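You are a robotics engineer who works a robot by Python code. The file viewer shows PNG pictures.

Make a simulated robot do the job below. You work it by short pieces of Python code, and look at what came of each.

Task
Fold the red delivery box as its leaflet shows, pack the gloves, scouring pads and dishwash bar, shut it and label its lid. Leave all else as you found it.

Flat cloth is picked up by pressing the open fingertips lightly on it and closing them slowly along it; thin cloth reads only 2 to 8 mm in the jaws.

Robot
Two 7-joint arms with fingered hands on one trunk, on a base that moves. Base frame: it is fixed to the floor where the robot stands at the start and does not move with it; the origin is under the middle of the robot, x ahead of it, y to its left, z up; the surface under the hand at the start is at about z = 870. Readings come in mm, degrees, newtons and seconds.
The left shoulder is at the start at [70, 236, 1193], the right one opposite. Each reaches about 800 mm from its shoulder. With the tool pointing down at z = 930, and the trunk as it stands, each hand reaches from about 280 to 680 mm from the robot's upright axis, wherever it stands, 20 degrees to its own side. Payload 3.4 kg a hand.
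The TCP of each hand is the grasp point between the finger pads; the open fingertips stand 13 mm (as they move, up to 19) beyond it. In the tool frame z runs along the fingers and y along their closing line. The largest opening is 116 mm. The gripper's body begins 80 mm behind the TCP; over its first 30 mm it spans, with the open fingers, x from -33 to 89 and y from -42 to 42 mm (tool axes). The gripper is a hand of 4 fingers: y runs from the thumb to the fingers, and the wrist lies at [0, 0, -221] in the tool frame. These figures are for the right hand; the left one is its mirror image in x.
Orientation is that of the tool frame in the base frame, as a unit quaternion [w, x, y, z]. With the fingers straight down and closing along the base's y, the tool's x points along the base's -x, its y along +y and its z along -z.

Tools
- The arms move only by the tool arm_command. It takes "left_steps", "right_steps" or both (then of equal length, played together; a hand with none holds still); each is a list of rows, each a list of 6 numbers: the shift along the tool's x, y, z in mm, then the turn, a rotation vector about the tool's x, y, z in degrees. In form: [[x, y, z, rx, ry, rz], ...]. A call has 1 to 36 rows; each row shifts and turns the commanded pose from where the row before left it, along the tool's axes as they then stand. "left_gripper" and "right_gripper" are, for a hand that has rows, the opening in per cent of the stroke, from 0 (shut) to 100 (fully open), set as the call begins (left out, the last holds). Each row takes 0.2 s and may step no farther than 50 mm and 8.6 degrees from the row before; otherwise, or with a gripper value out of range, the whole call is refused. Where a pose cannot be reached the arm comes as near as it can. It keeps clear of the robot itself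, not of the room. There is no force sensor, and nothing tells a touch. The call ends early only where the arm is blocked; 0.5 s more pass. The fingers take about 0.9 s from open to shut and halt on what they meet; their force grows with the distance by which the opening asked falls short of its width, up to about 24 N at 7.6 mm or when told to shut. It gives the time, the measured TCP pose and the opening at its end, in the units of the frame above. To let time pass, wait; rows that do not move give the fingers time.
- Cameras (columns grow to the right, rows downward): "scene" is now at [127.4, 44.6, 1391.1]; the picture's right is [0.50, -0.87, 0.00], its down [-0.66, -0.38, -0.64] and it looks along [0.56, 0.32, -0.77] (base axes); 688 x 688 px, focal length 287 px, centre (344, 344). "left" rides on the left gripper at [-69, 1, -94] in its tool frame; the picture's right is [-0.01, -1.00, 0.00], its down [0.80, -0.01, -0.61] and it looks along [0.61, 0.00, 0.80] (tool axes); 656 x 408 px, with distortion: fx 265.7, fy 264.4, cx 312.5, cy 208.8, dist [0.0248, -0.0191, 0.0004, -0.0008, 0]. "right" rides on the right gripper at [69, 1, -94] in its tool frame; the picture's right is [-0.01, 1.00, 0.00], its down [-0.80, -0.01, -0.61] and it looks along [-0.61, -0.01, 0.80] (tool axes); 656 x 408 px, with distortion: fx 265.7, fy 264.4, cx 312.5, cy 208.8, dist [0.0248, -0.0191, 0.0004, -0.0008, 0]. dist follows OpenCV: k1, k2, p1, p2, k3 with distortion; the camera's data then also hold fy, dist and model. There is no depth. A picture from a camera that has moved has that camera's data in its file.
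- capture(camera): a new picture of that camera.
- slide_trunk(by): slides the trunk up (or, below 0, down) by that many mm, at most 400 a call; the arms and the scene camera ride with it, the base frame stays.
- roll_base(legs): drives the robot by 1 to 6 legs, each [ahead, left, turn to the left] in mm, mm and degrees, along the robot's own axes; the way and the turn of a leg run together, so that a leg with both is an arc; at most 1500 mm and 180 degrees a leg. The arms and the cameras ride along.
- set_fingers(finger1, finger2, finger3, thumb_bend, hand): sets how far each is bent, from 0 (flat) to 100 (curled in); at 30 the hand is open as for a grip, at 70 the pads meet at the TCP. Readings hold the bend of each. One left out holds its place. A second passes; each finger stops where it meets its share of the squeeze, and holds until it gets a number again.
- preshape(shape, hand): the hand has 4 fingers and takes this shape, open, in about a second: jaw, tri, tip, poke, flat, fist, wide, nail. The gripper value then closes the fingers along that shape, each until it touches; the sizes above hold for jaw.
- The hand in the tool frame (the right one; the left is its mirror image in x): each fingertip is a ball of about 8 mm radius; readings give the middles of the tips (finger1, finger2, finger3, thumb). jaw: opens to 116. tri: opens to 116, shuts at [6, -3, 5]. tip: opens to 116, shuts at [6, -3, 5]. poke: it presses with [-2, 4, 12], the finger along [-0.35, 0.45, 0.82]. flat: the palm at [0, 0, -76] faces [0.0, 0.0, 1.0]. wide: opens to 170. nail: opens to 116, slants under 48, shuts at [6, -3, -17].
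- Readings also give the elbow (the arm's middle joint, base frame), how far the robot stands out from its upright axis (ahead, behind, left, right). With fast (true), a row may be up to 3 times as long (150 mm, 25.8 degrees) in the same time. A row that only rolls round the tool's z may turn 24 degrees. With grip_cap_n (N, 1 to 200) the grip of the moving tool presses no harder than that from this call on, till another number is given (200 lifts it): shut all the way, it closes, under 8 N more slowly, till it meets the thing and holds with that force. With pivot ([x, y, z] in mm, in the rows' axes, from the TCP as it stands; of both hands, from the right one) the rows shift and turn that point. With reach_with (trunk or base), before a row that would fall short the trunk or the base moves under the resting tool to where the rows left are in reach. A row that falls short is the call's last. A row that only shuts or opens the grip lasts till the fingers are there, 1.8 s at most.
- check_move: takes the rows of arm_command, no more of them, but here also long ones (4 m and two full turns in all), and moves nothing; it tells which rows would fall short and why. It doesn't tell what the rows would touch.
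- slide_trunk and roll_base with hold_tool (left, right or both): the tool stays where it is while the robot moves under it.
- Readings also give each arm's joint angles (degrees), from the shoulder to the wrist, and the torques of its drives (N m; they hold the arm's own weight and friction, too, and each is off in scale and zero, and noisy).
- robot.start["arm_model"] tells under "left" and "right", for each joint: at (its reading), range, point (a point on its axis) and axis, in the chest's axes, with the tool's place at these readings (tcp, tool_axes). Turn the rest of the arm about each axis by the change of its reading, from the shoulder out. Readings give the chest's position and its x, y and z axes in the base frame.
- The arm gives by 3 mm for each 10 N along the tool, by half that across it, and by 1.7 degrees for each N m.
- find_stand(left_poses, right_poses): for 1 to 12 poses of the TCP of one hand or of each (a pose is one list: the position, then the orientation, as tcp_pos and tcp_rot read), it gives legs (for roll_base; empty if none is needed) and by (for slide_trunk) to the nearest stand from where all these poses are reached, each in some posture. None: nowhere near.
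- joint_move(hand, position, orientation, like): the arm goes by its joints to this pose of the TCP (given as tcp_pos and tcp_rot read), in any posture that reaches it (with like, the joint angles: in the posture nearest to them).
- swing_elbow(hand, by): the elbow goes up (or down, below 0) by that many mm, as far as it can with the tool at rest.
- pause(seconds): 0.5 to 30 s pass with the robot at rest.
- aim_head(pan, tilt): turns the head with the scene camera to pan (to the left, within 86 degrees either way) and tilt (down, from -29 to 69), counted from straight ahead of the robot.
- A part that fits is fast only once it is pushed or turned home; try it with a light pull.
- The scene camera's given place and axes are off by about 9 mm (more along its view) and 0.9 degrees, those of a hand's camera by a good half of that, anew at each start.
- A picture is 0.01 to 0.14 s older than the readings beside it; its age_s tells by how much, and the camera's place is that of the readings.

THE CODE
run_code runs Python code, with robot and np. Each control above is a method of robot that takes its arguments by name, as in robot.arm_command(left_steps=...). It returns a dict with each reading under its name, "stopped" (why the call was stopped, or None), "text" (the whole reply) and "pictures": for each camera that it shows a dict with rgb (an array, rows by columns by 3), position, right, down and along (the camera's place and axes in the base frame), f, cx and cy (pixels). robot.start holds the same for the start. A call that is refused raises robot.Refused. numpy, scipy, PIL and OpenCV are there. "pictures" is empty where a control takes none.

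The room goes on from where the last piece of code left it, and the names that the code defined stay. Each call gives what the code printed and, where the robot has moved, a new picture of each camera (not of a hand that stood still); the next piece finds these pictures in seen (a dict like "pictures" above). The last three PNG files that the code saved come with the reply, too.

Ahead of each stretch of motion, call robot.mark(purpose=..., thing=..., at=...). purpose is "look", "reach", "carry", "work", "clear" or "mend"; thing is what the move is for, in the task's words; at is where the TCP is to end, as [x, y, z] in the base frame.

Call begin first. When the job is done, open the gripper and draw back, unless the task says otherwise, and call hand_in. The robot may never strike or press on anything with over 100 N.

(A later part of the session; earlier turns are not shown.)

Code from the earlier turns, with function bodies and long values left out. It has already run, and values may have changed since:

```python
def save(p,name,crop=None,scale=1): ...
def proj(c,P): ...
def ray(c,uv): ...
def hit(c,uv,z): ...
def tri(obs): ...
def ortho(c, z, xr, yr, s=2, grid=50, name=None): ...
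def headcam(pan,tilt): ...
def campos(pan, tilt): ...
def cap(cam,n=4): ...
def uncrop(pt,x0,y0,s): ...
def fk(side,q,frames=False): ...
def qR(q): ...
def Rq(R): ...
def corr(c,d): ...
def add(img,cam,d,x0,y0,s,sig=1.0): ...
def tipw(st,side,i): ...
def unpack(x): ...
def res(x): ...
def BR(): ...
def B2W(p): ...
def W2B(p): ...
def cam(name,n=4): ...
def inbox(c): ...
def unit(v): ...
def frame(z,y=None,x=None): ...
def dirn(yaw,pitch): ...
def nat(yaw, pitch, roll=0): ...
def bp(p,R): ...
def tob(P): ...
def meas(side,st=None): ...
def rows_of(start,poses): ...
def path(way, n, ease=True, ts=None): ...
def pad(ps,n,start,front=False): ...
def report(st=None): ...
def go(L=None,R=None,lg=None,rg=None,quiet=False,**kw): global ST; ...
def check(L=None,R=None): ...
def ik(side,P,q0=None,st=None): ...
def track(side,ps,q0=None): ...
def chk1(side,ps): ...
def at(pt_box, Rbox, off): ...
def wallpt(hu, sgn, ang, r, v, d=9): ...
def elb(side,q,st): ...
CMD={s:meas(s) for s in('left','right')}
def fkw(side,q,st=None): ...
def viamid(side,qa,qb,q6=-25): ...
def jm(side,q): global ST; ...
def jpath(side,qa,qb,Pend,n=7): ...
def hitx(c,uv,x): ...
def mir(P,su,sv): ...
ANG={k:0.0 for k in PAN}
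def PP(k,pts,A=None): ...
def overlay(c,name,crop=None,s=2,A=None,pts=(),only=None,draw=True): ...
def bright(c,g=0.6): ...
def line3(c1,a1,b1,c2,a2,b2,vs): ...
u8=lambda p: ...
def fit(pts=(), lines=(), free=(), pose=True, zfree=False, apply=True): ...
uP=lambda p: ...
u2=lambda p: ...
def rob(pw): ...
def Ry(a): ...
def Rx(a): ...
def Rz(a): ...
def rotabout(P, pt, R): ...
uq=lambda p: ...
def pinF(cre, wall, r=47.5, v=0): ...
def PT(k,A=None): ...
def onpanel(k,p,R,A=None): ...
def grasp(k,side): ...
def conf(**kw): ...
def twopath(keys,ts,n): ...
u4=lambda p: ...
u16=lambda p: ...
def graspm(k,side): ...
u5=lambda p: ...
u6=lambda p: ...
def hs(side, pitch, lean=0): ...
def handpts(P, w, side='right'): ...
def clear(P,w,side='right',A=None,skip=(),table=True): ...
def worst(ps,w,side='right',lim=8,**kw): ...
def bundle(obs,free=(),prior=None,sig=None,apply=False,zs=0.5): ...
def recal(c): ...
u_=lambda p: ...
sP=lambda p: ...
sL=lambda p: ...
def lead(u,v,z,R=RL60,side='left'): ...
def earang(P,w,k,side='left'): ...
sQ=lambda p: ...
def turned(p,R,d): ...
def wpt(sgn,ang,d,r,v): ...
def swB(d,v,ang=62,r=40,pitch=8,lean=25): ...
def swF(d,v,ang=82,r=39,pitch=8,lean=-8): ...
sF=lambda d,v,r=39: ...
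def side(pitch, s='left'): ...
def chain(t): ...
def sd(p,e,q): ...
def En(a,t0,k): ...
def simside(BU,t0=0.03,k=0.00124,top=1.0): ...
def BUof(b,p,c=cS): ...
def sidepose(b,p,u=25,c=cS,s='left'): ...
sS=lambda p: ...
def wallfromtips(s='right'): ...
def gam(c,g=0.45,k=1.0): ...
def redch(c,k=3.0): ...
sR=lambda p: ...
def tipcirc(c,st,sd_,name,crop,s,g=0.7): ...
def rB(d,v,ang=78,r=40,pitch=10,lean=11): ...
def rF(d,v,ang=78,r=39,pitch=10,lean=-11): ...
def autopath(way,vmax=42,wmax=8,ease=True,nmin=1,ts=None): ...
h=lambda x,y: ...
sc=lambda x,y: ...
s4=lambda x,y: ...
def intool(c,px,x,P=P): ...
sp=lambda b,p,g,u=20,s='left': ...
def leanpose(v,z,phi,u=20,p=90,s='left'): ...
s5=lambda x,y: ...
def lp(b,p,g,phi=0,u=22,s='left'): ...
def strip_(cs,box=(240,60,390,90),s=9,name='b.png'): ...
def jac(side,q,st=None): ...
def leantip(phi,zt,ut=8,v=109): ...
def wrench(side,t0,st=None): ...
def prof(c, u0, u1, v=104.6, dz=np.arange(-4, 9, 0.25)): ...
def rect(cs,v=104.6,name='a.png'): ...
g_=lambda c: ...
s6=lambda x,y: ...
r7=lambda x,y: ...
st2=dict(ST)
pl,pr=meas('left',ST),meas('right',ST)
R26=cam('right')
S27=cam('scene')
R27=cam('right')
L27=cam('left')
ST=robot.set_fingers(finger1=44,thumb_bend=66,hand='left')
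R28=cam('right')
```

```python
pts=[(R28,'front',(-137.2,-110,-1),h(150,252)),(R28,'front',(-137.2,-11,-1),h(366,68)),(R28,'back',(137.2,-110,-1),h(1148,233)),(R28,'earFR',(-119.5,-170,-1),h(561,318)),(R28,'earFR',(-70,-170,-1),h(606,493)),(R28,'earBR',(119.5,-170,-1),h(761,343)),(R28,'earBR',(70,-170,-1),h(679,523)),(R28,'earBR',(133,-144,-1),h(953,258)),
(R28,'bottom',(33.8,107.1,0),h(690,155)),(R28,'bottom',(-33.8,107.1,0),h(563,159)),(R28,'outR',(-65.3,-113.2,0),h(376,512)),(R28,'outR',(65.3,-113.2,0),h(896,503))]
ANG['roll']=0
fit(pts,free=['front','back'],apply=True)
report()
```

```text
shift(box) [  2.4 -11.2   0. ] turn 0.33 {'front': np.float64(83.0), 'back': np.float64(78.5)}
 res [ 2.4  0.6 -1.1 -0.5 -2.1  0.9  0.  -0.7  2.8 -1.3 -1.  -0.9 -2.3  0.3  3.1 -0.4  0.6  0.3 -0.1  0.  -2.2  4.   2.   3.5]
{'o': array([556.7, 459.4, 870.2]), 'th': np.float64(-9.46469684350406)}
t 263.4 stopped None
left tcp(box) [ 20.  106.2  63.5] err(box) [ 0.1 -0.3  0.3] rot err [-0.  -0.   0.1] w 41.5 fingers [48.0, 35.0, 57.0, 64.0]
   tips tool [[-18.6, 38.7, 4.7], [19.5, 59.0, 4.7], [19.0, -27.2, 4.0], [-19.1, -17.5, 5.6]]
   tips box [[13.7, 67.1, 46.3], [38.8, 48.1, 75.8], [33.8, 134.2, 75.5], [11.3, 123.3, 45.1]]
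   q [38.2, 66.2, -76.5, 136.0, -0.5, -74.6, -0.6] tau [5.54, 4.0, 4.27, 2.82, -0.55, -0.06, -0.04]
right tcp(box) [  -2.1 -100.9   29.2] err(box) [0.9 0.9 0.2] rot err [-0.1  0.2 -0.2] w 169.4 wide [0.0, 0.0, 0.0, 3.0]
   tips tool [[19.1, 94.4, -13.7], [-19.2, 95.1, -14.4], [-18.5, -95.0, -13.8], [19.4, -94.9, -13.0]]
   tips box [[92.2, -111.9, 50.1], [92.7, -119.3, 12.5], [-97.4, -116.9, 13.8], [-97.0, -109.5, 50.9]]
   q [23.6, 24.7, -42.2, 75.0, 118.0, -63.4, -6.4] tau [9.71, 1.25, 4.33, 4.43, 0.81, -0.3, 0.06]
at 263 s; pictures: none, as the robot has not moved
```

```python
robot.mark(purpose='work',thing='front and back walls',at=B2W([0.5,-100,29]).tolist())
go(R=autopath([CMD['right'],bp([0.5,-100,29],hs('right',10))],vmax=3,nmin=3),rg=79,quiet=True,grip_cap_n=26)
S29=cam('scene');R29=cam('right');L29=cam('left');report()
overlay(R29,'b.png',None,2,only=['bottom']);save(S29,'a.png',(180,320,430,440),6);save(g_(L29),'c.png',None,1.5)
```

```text
t 264.7 stopped None
left tcp(box) [ 20.  106.7  63.4] err(box) [0.2 0.2 0.2] rot err [0.1 0.  0.2] w 38.9 fingers [49.0, 35.0, 57.0, 65.0]
   tips tool [[-18.6, 38.7, 4.7], [19.5, 59.0, 4.7], [19.0, -27.2, 4.0], [-18.7, -15.2, 4.1]]
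   tips box [[13.7, 67.6, 46.2], [38.9, 48.6, 75.6], [33.8, 134.7, 75.4], [10.6, 121.4, 46.3]]
   q [38.2, 66.2, -76.5, 136.0, -0.5, -74.5, -0.7] tau [6.14, 3.13, 4.41, 3.48, -0.44, 0.13, 0.01]
right tcp(box) [  1.  -99.   28.8] err(box) [ 0.5  1.  -0.2] rot err [0.2 0.2 0.1] w 139.7 wide [19.0, 22.0, 21.0, 32.0]
   tips tool [[19.2, 75.7, -1.6], [-19.0, 73.2, -1.1], [-19.2, -74.3, -1.4], [18.7, -76.5, -2.2]]
   tips box [[76.8, -97.1, 47.7], [74.1, -103.2, 10.0], [-73.4, -103.8, 10.4], [-75.4, -98.1, 47.9]]
   q [24.5, 23.9, -42.3, 73.5, 118.0, -64.2, -6.6] tau [9.97, 0.41, 3.61, 4.38, 0.67, -0.18, 0.09]
at 265 s; pictures: scene, right, b.png, a.png, c.png
```

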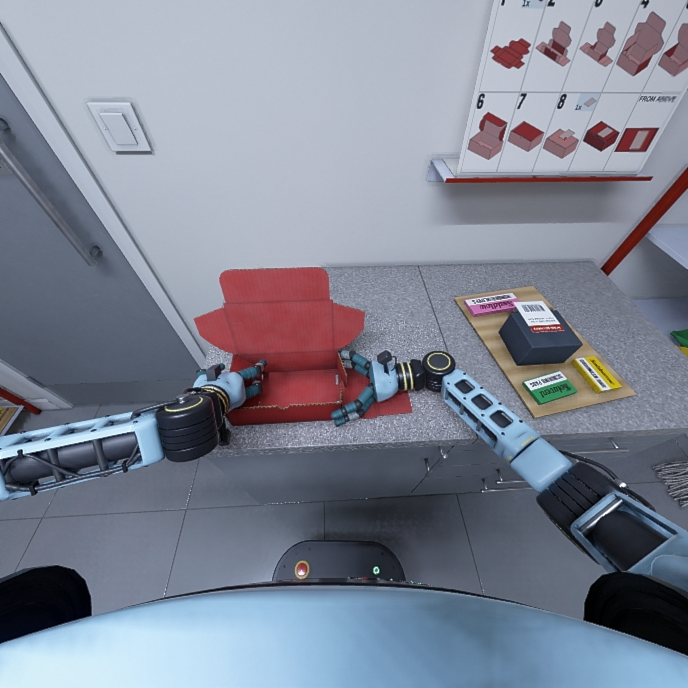

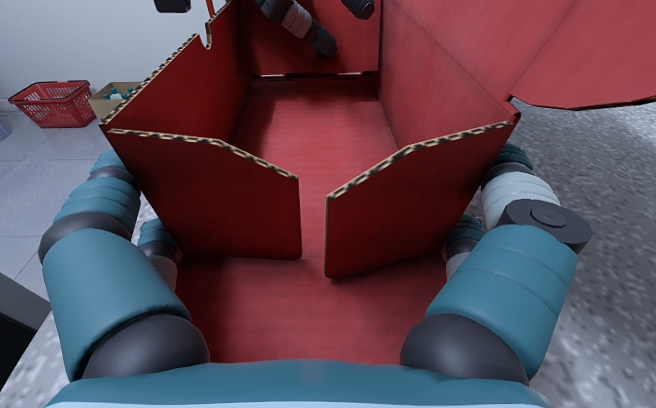

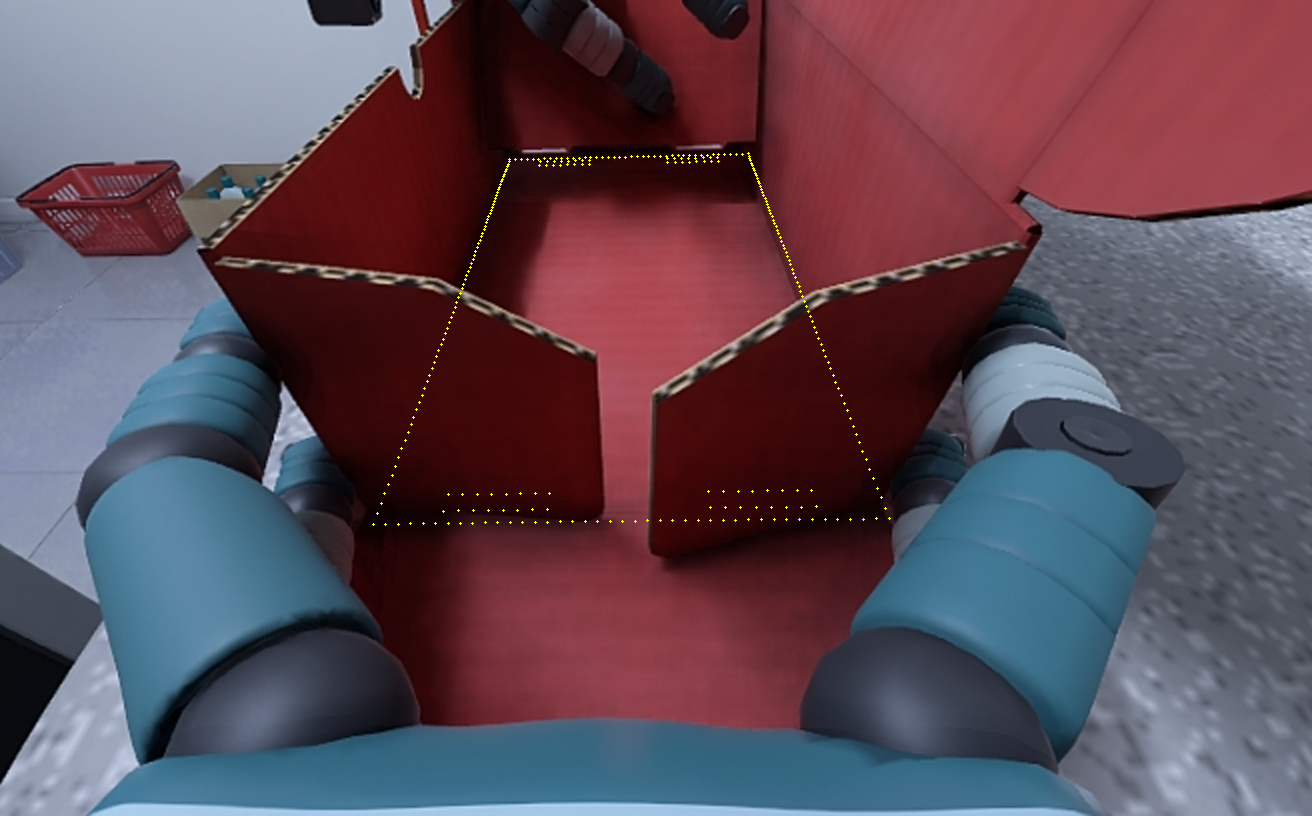

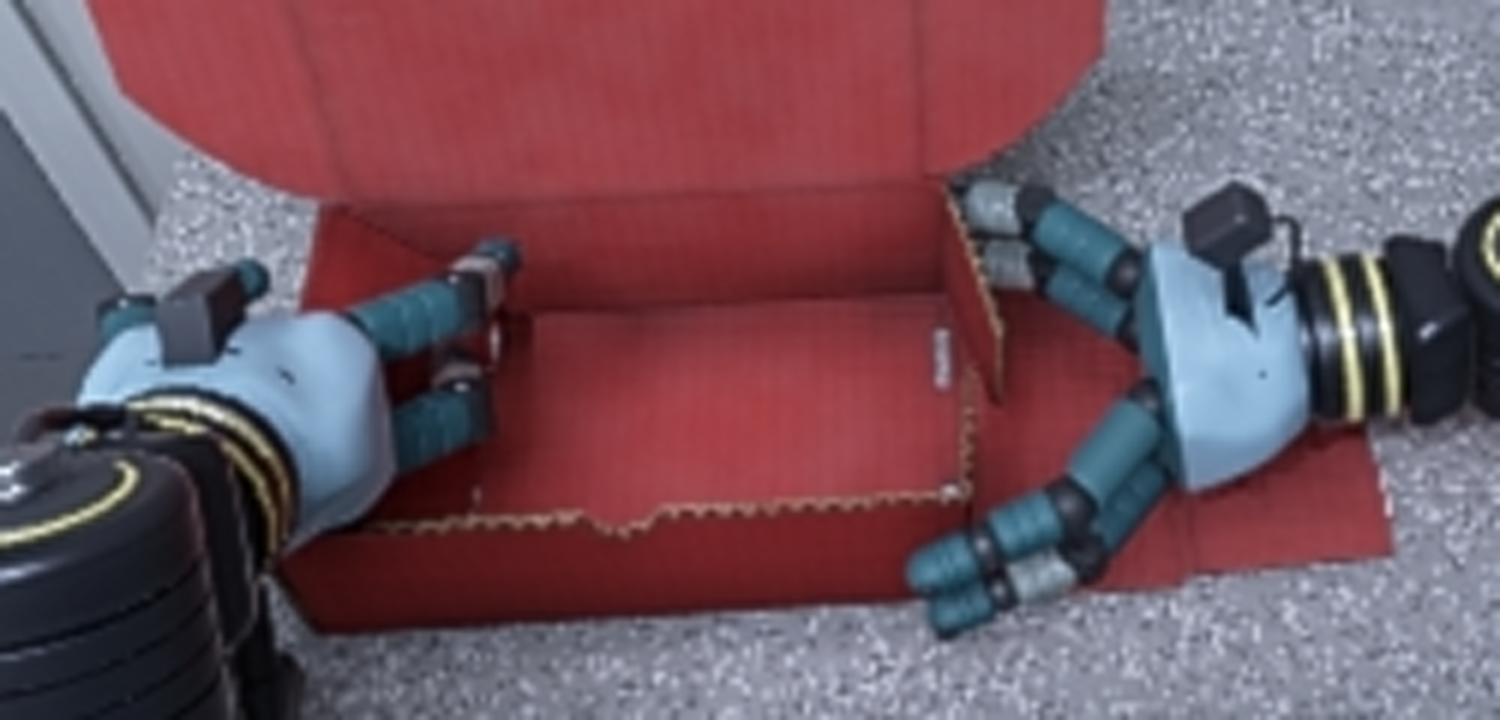

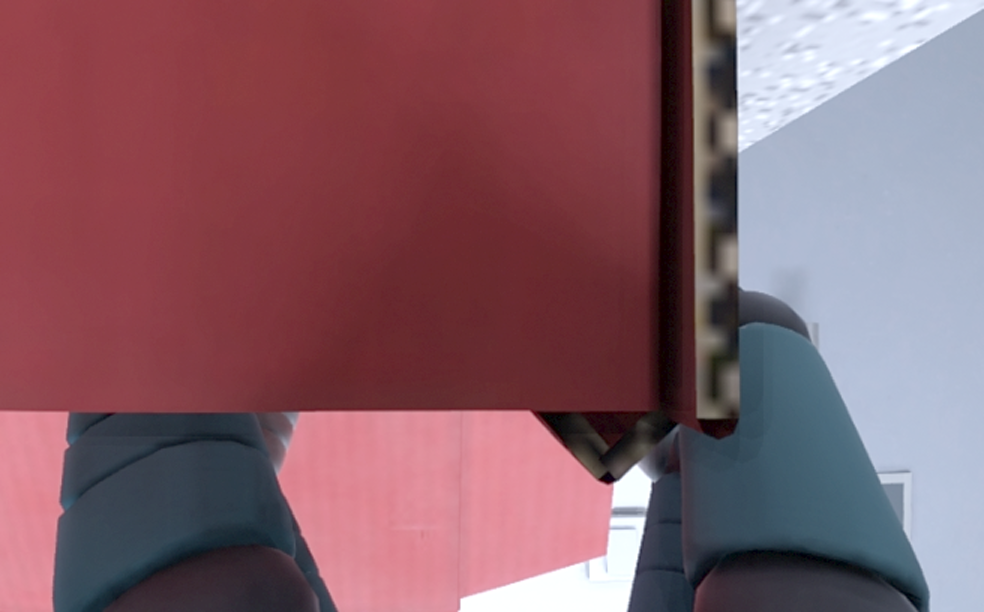

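```python
robot.mark(purpose='reach',thing='top of the left inner wall',at=B2W([18,107,79]).tolist())
P=leantip(53,61,10.5,107)
ps=autopath([CMD['left'],P],vmax=6,wmax=2,ease=False);c_=chk1('left',ps);print(c_)
if 'every' in c_:
    go(L=ps,quiet=True)
    S30=cam('scene');R30=cam('right');L30=cam('left');report()
    overlay(R30,'b.png',None,2,only=['bottom']);save(g_(L30),'c.png',None,2)
```

```text
every row is in reach
t 266.1 stopped None
left tcp(box) [ 16.7 106.7  80.9] err(box) [-1.3 -0.3  1.7] rot err [ 0.2 -0.   0.3] w 39.8 fingers [49.0, 35.0, 57.0, 62.0]
   tips tool [[-18.6, 38.7, 4.7], [19.5, 59.0, 4.7], [19.0, -27.2, 4.0], [-20.1, -15.4, 1.5]]
   tips box [[9.5, 68.0, 63.1], [32.5, 47.7, 93.4], [31.1, 133.9, 93.8], [5.7, 122.1, 64.0]]
   q [38.4, 69.0, -76.1, 139.0, -1.9, -73.1, -1.7] tau [5.56, 3.2, 4.64, 3.58, -0.71, 0.06, 0.02]
right tcp(box) [   0.6 -100.1   29.5] err(box) [ 0.1 -0.1  0.5] rot err [0.2 0.2 0.1] w 139.0 wide [19.0, 23.0, 22.0, 32.0]
   tips tool [[19.2, 75.7, -1.6], [-19.4, 72.6, -0.2], [-19.7, -74.6, -0.4], [18.7, -76.5, -2.2]]
   tips box [[76.4, -98.2, 48.4], [73.2, -103.4, 10.1], [-74.0, -104.0, 10.5], [-75.8, -99.2, 48.6]]
   q [24.6, 23.8, -42.3, 73.4, 118.0, -64.3, -6.6] tau [9.2, 1.01, 3.98, 4.48, 0.74, -0.17, 0.1]
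at 266 s; pictures: scene, left, b.png, c.png
```

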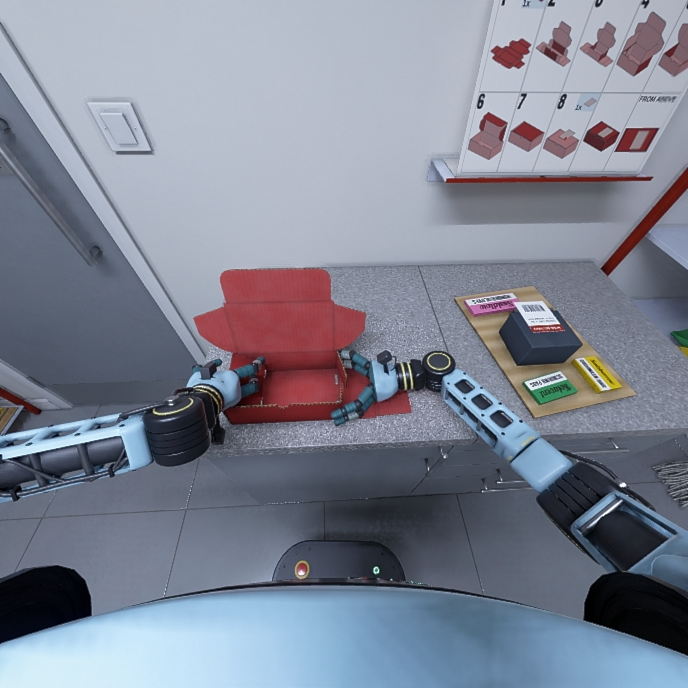

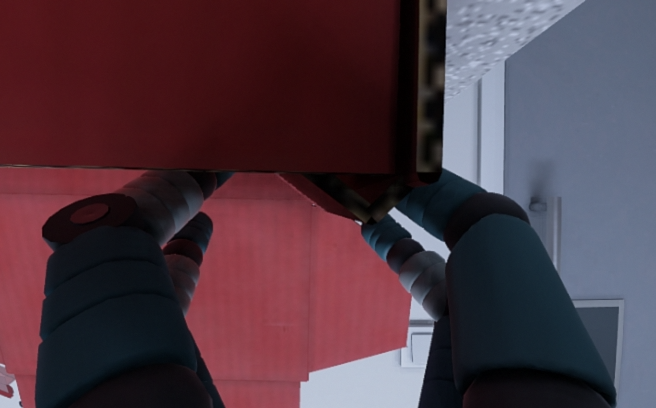

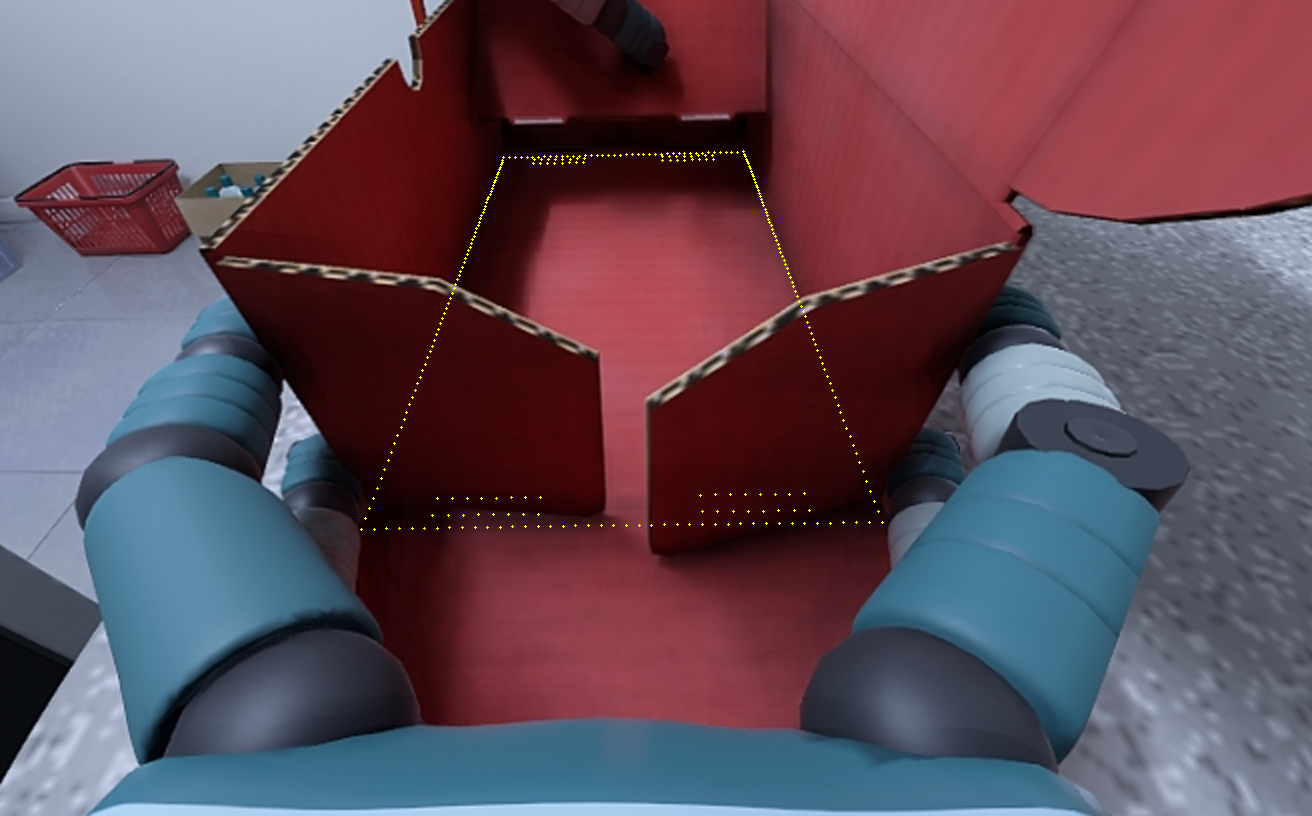

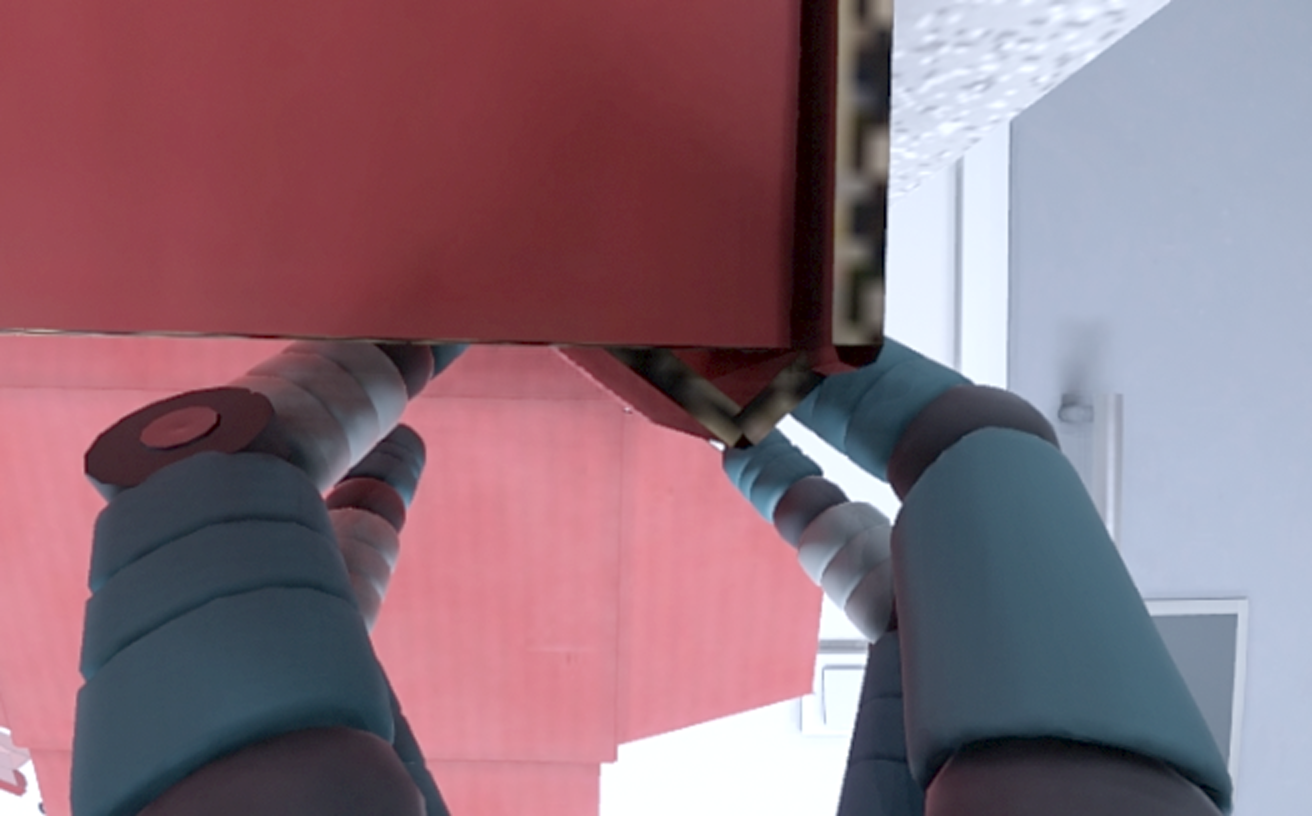

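```python
ST=robot.set_fingers(finger3=75,hand='left')
R31=cam('right');L31=cam('left');report()
overlay(R31,'b.png',(200,0,430,120),5,only=['bottom']);save(g_(L31),'c.png',(200,110,500,310),4)
```

```text
t 267.9 stopped None
left tcp(box) [ 17.1 108.8  80.4] err(box) [-0.8  1.8  1.2] rot err [0.3 0.2 0.4] w 36.9 fingers [49.0, 35.0, 75.0, 69.0]
   tips tool [[-19.1, 38.6, 4.7], [19.5, 59.0, 4.7], [19.6, 0.4, -1.4], [-17.9, -14.5, 7.5]]
   tips box [[9.6, 70.2, 62.1], [33.1, 49.8, 92.8], [27.9, 108.4, 96.9], [12.2, 123.4, 61.7]]
   q [38.4, 69.1, -76.1, 139.1, -1.8, -73.2, -1.7] tau [5.98, 2.09, 4.22, 4.22, -0.34, 1.17, 0.07]
right tcp(box) [   1.3 -100.3   30.3] err(box) [ 0.8 -0.3  1.3] rot err [-0.1  0.2 -0.3] w 140.4 wide [22.0, 24.0, 24.0, 33.0]
   tips tool [[18.9, 73.4, -0.9], [-18.7, 72.0, 0.0], [-19.0, -72.4, 0.0], [18.8, -71.5, -0.2]]
   tips box [[74.8, -98.2, 48.8], [73.2, -103.9, 11.6], [-71.2, -103.2, 11.9], [-70.1, -96.8, 49.1]]
   q [24.4, 24.1, -42.3, 73.9, 117.8, -63.8, -6.3] tau [8.46, -0.22, 3.1, 5.41, 0.87, -0.57, 0.07]
at 268 s; pictures: scene, b.png, c.png
```

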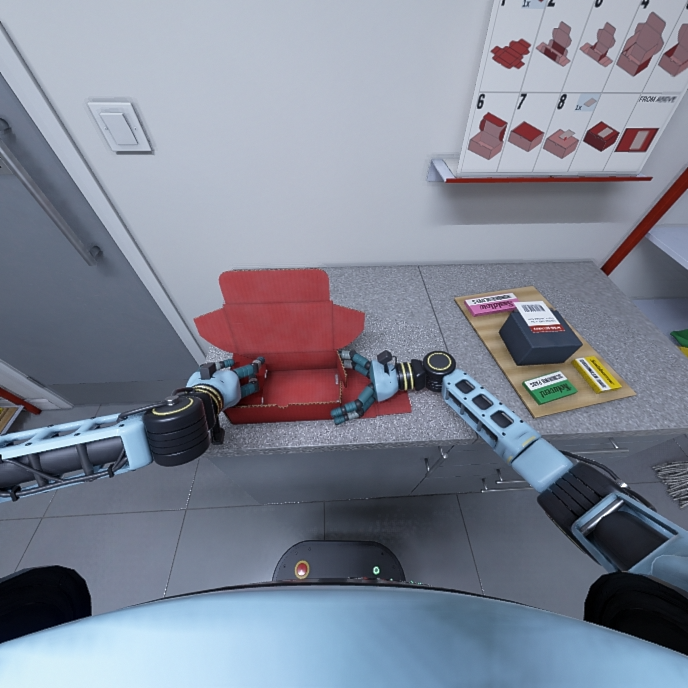

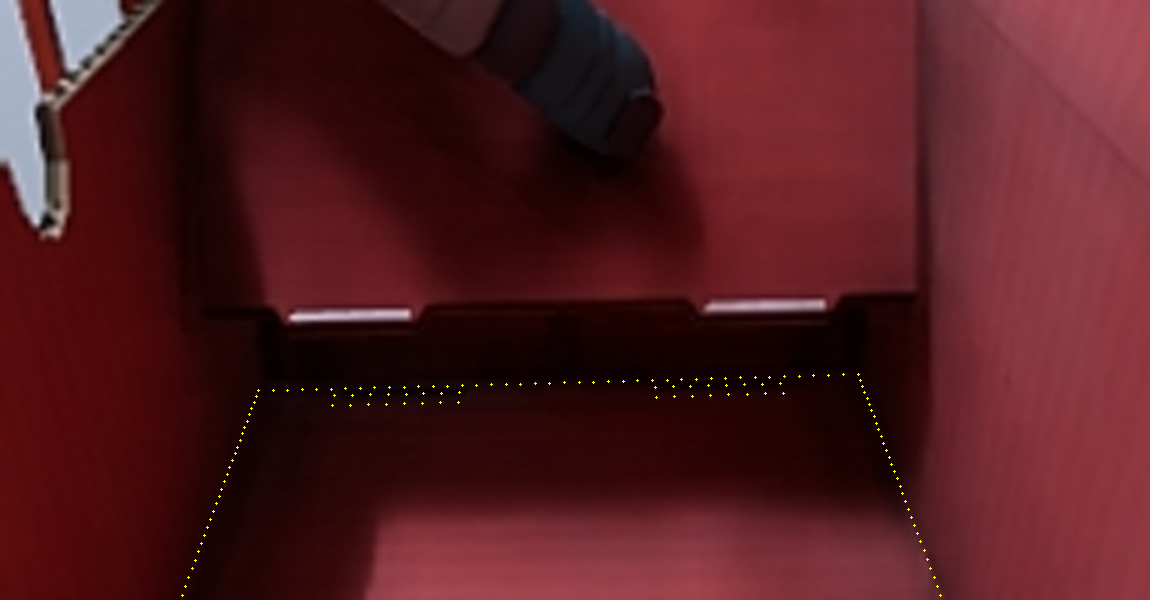

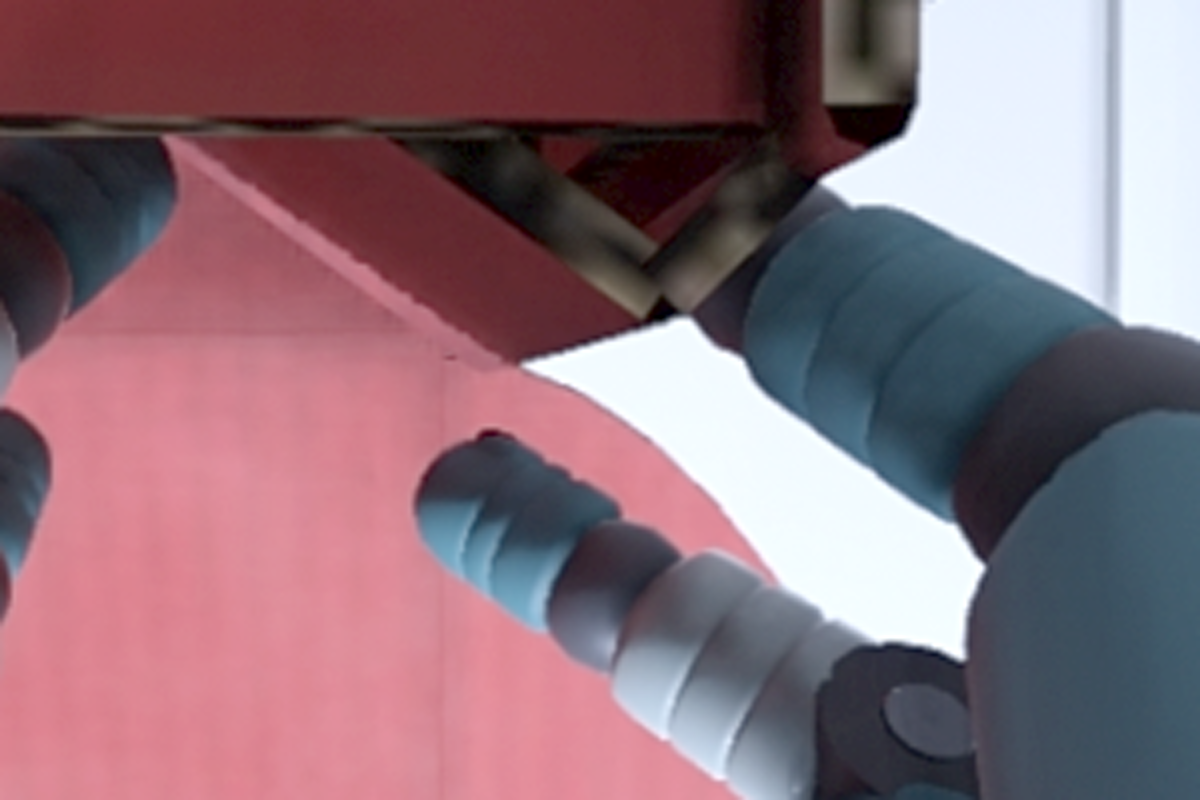

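```python
robot.mark(purpose='work',thing='left inner wall',at=B2W([17,108,70]).tolist())
go(L=autopath([CMD['left'],leantip(53,52.5,10.5,108)],vmax=4.5,ease=False),quiet=True)
ST=robot.set_fingers(finger1=73,finger3=73,hand='left')
R32=cam('right');L32=cam('left');report()
save(g_(R32),'b.png',(230,30,400,100),8);save(g_(L32),'c.png',(200,130,500,330),4)
```

```text
t 270.4 stopped None
left tcp(box) [ 15.6 108.8  71.6] err(box) [-2.3  0.8  0.9] rot err [0.4 0.  0.4] w 29.3 fingers [54.0, 35.0, 76.0, 69.0]
   tips tool [[-18.5, 30.7, 4.5], [19.5, 59.0, 4.7], [18.6, 3.1, -0.5], [-15.7, -13.0, 6.6]]
   tips box [[8.3, 78.2, 53.9], [31.5, 49.9, 83.9], [26.4, 105.7, 86.7], [11.3, 121.9, 55.2]]
   q [37.4, 68.8, -76.7, 137.8, -3.6, -72.2, -1.0] tau [4.21, 2.26, 2.78, 3.33, 0.34, 1.03, 0.1]
right tcp(box) [  0.8 -99.5  30.2] err(box) [0.3 0.5 1.2] rot err [-0.3  0.2 -0.3] w 140.0 wide [23.0, 24.0, 24.0, 33.0]
   tips tool [[18.9, 73.4, -0.9], [-18.7, 72.0, 0.0], [-19.0, -72.4, 0.0], [19.1, -72.9, -1.3]]
   tips box [[74.2, -97.4, 48.7], [72.7, -103.2, 11.5], [-71.7, -102.6, 11.8], [-72.1, -97.0, 49.5]]
   q [24.5, 24.0, -42.4, 73.8, 117.8, -63.8, -6.3] tau [9.31, 0.91, 3.35, 4.78, 0.89, -0.49, 0.11]
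at 270 s; pictures: scene, left, b.png, c.png
```

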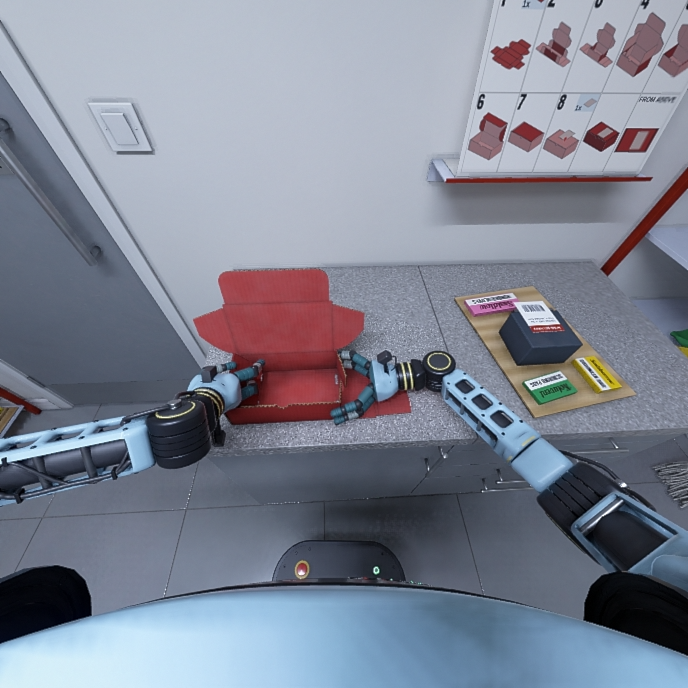

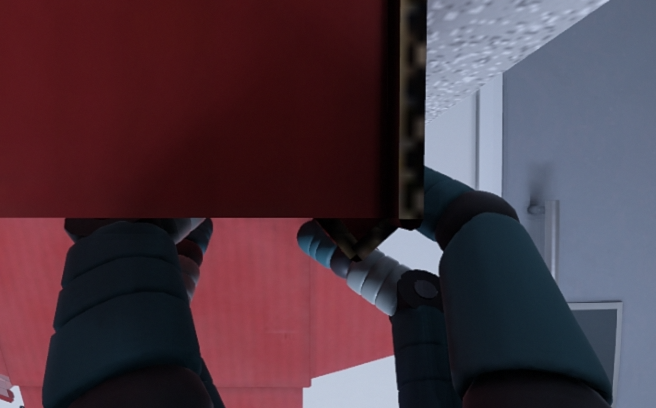

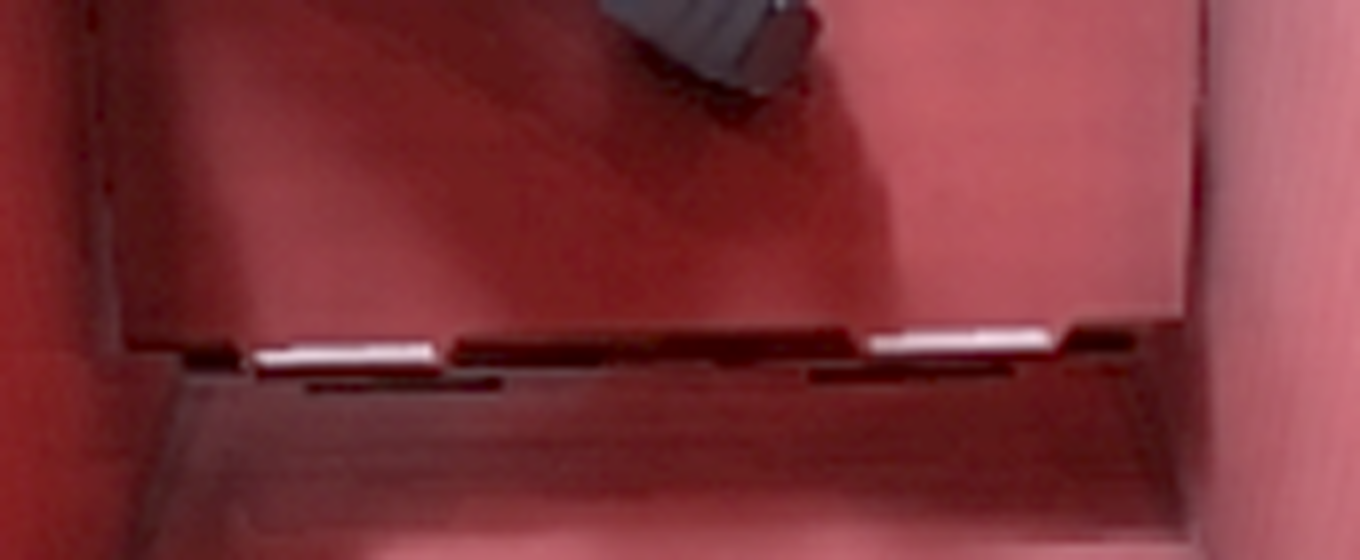

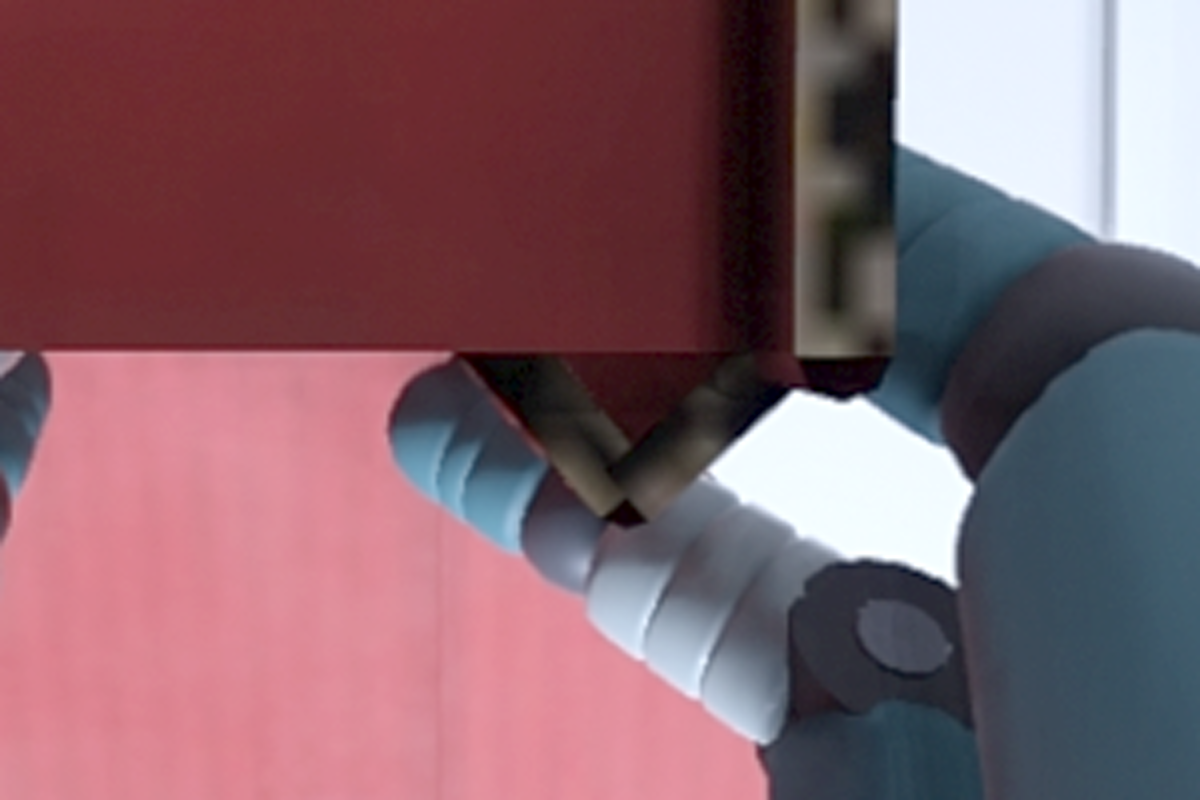

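```python
go(R=[CMD['right']],grip_cap_n=15,quiet=True)
print(ST['right_fingertips'],ST['left_fingertips'])
ST=robot.set_fingers(finger1=73,hand='left')
R33=cam('right');L33=cam('left');report()
save(g_(R33),'b.png',(230,30,400,100),8);save(g_(L33),'c.png',(200,130,500,330),4)
```

```text
[[18.9, 73.4, -0.9], [-18.7, 72.0, 0.0], [-19.0, -72.4, 0.0], [19.1, -72.9, -1.3]] [[-18.5, 30.7, 4.5], [19.5, 59.0, 4.7], [18.7, 1.6, -0.4], [-18.4, -13.2, 5.8]]
t 272.6 stopped None
left tcp(box) [ 17.1 108.   72. ] err(box) [-0.9 -0.   1.3] rot err [ 0.3 -0.1  0.2] w 25.3 fingers [57.0, 35.0, 75.0, 66.0]
   tips tool [[-18.7, 26.4, 6.0], [19.5, 59.0, 4.7], [19.3, 1.1, 0.3], [-17.6, -15.1, 4.9]]
   tips box [[10.7, 81.6, 53.3], [32.8, 49.0, 84.5], [28.9, 106.9, 87.2], [10.4, 123.1, 55.0]]
   q [37.4, 68.7, -76.8, 137.9, -3.8, -72.2, -0.9] tau [3.03, 3.67, 2.58, 2.52, 0.41, 0.35, 0.07]
right tcp(box) [  0.7 -99.7  30.2] err(box) [0.2 0.3 1.2] rot err [-0.2  0.2 -0.2] w 141.1 wide [22.0, 24.0, 24.0, 33.0]
   tips tool [[18.9, 73.4, -0.9], [-18.7, 72.0, 0.0], [-19.0, -72.4, 0.0], [19.1, -72.9, -1.3]]
   tips box [[74.2, -97.5, 48.7], [72.6, -103.3, 11.5], [-71.8, -102.9, 11.8], [-72.1, -97.4, 49.5]]
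   q [24.6, 24.0, -42.4, 73.8, 117.8, -63.9, -6.3] tau [9.47, 1.06, 3.88, 4.54, 0.87, -0.45, 0.04]
at 273 s; pictures: scene, left, b.png, c.png
```

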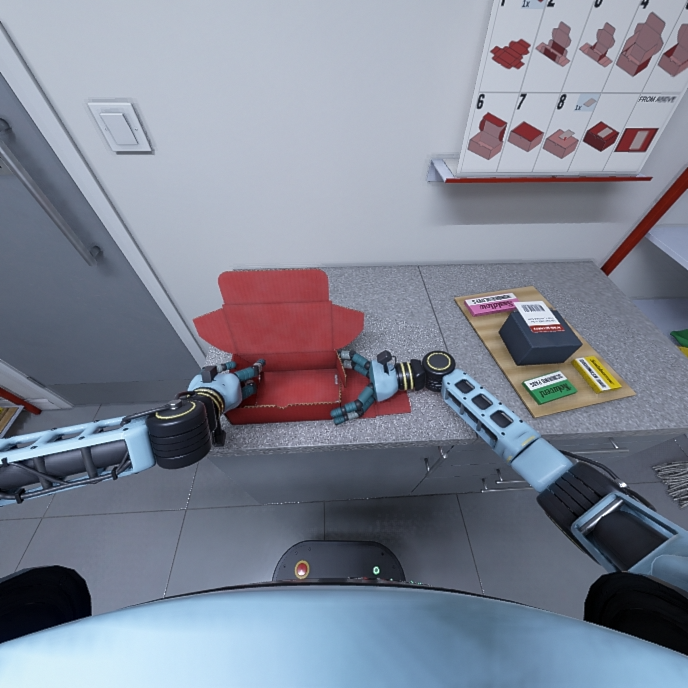

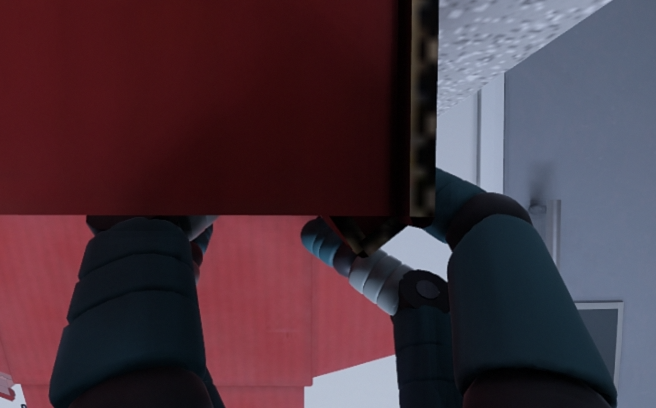

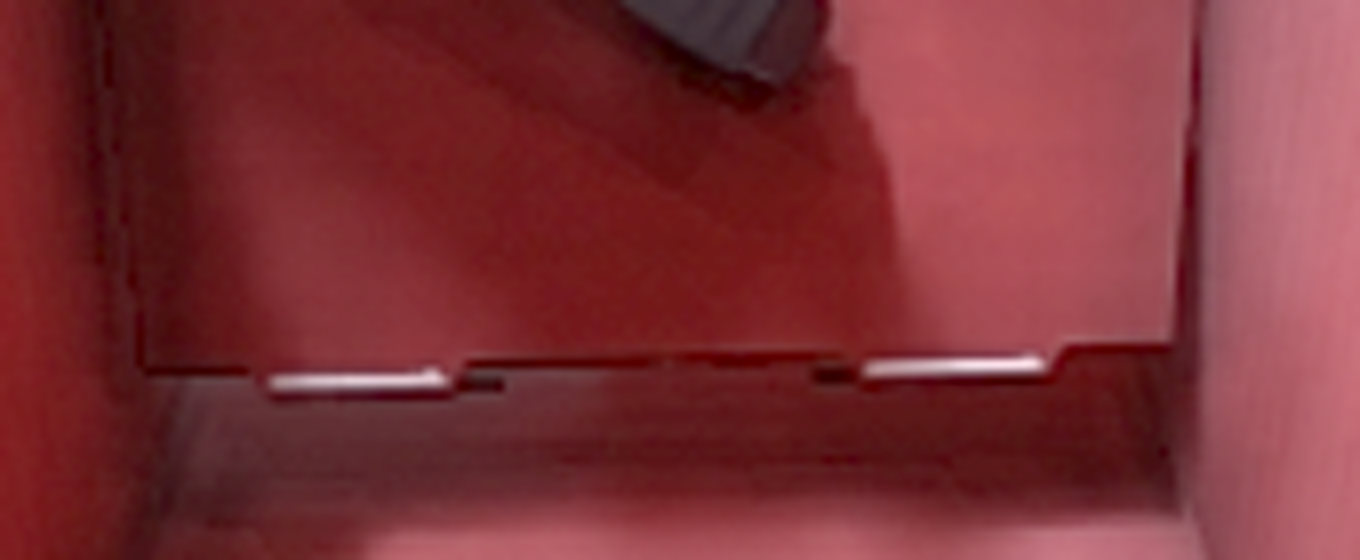

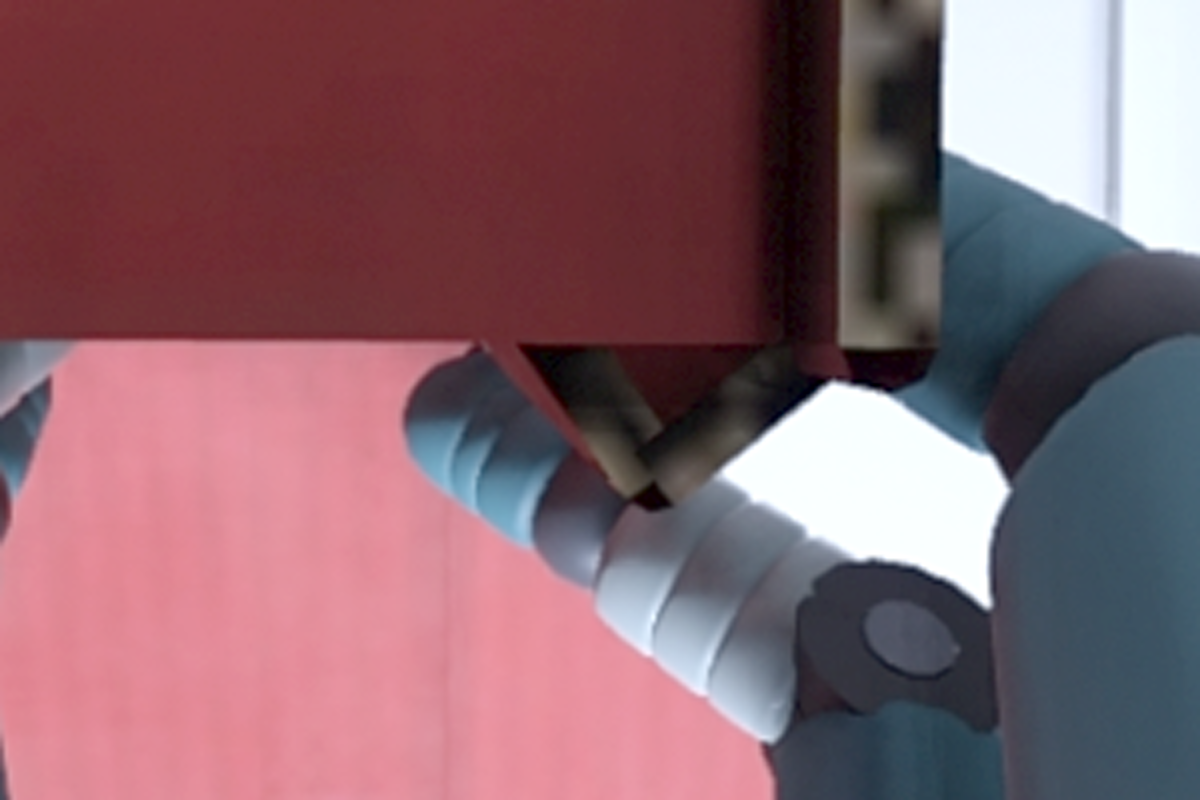

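```python
go(R=[CMD['right']],rg=82.5,grip_cap_n=12,quiet=True)
print(ST['right_fingertips'],ST['left_fingertips'])
ST=robot.set_fingers(finger1=73,hand='left')
R34=cam('right');L34=cam('left');report()
save(g_(R34),'b.png',(230,30,400,100),8);save(g_(L34),'c.png',(200,130,500,330),4);save(R34,'a.png',None,1.5)
```

```text
[[18.8, 76.7, -2.9], [-19.3, 74.8, -1.1], [-19.2, -75.5, -1.5], [18.7, -77.8, -2.4]] [[-19.4, 24.6, 5.6], [19.5, 59.0, 4.7], [19.3, 1.1, 0.3], [-17.8, -13.9, 5.1]]
t 275.0 stopped None
left tcp(box) [ 17.3 108.   71.6] err(box) [-0.7  0.   0.9] rot err [ 0.3 -0.1  0.4] w 17.0 fingers [63.0, 35.0, 75.0, 65.0]
   tips tool [[-18.6, 16.6, 6.0], [19.5, 59.0, 4.7], [19.6, 2.1, -1.0], [-17.9, -14.7, 4.1]]
   tips box [[11.0, 91.5, 53.0], [33.1, 49.0, 84.1], [28.2, 105.9, 87.9], [9.7, 122.7, 54.9]]
   q [37.4, 68.7, -76.8, 137.8, -3.9, -72.2, -0.9] tau [3.47, 3.76, 2.72, 2.52, 0.28, 0.41, 0.08]
right tcp(box) [  0.8 -99.3  30.2] err(box) [0.3 0.7 1.2] rot err [ 0.1  0.3 -0.1] w 141.2 wide [15.0, 17.0, 16.0, 32.0]
   tips tool [[19.3, 79.9, -4.1], [-18.4, 77.9, -2.9], [-18.9, -79.3, -3.6], [19.4, -78.0, -3.1]]
   tips box [[80.8, -100.1, 49.5], [78.6, -105.4, 12.2], [-78.6, -106.0, 12.6], [-77.1, -99.0, 50.2]]
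   q [24.6, 23.8, -42.4, 73.5, 117.9, -64.1, -6.5] tau [9.3, 1.7, 4.09, 4.68, 0.87, -0.39, 0.04]
at 275 s; pictures: scene, left, b.png, c.png, a.png
```

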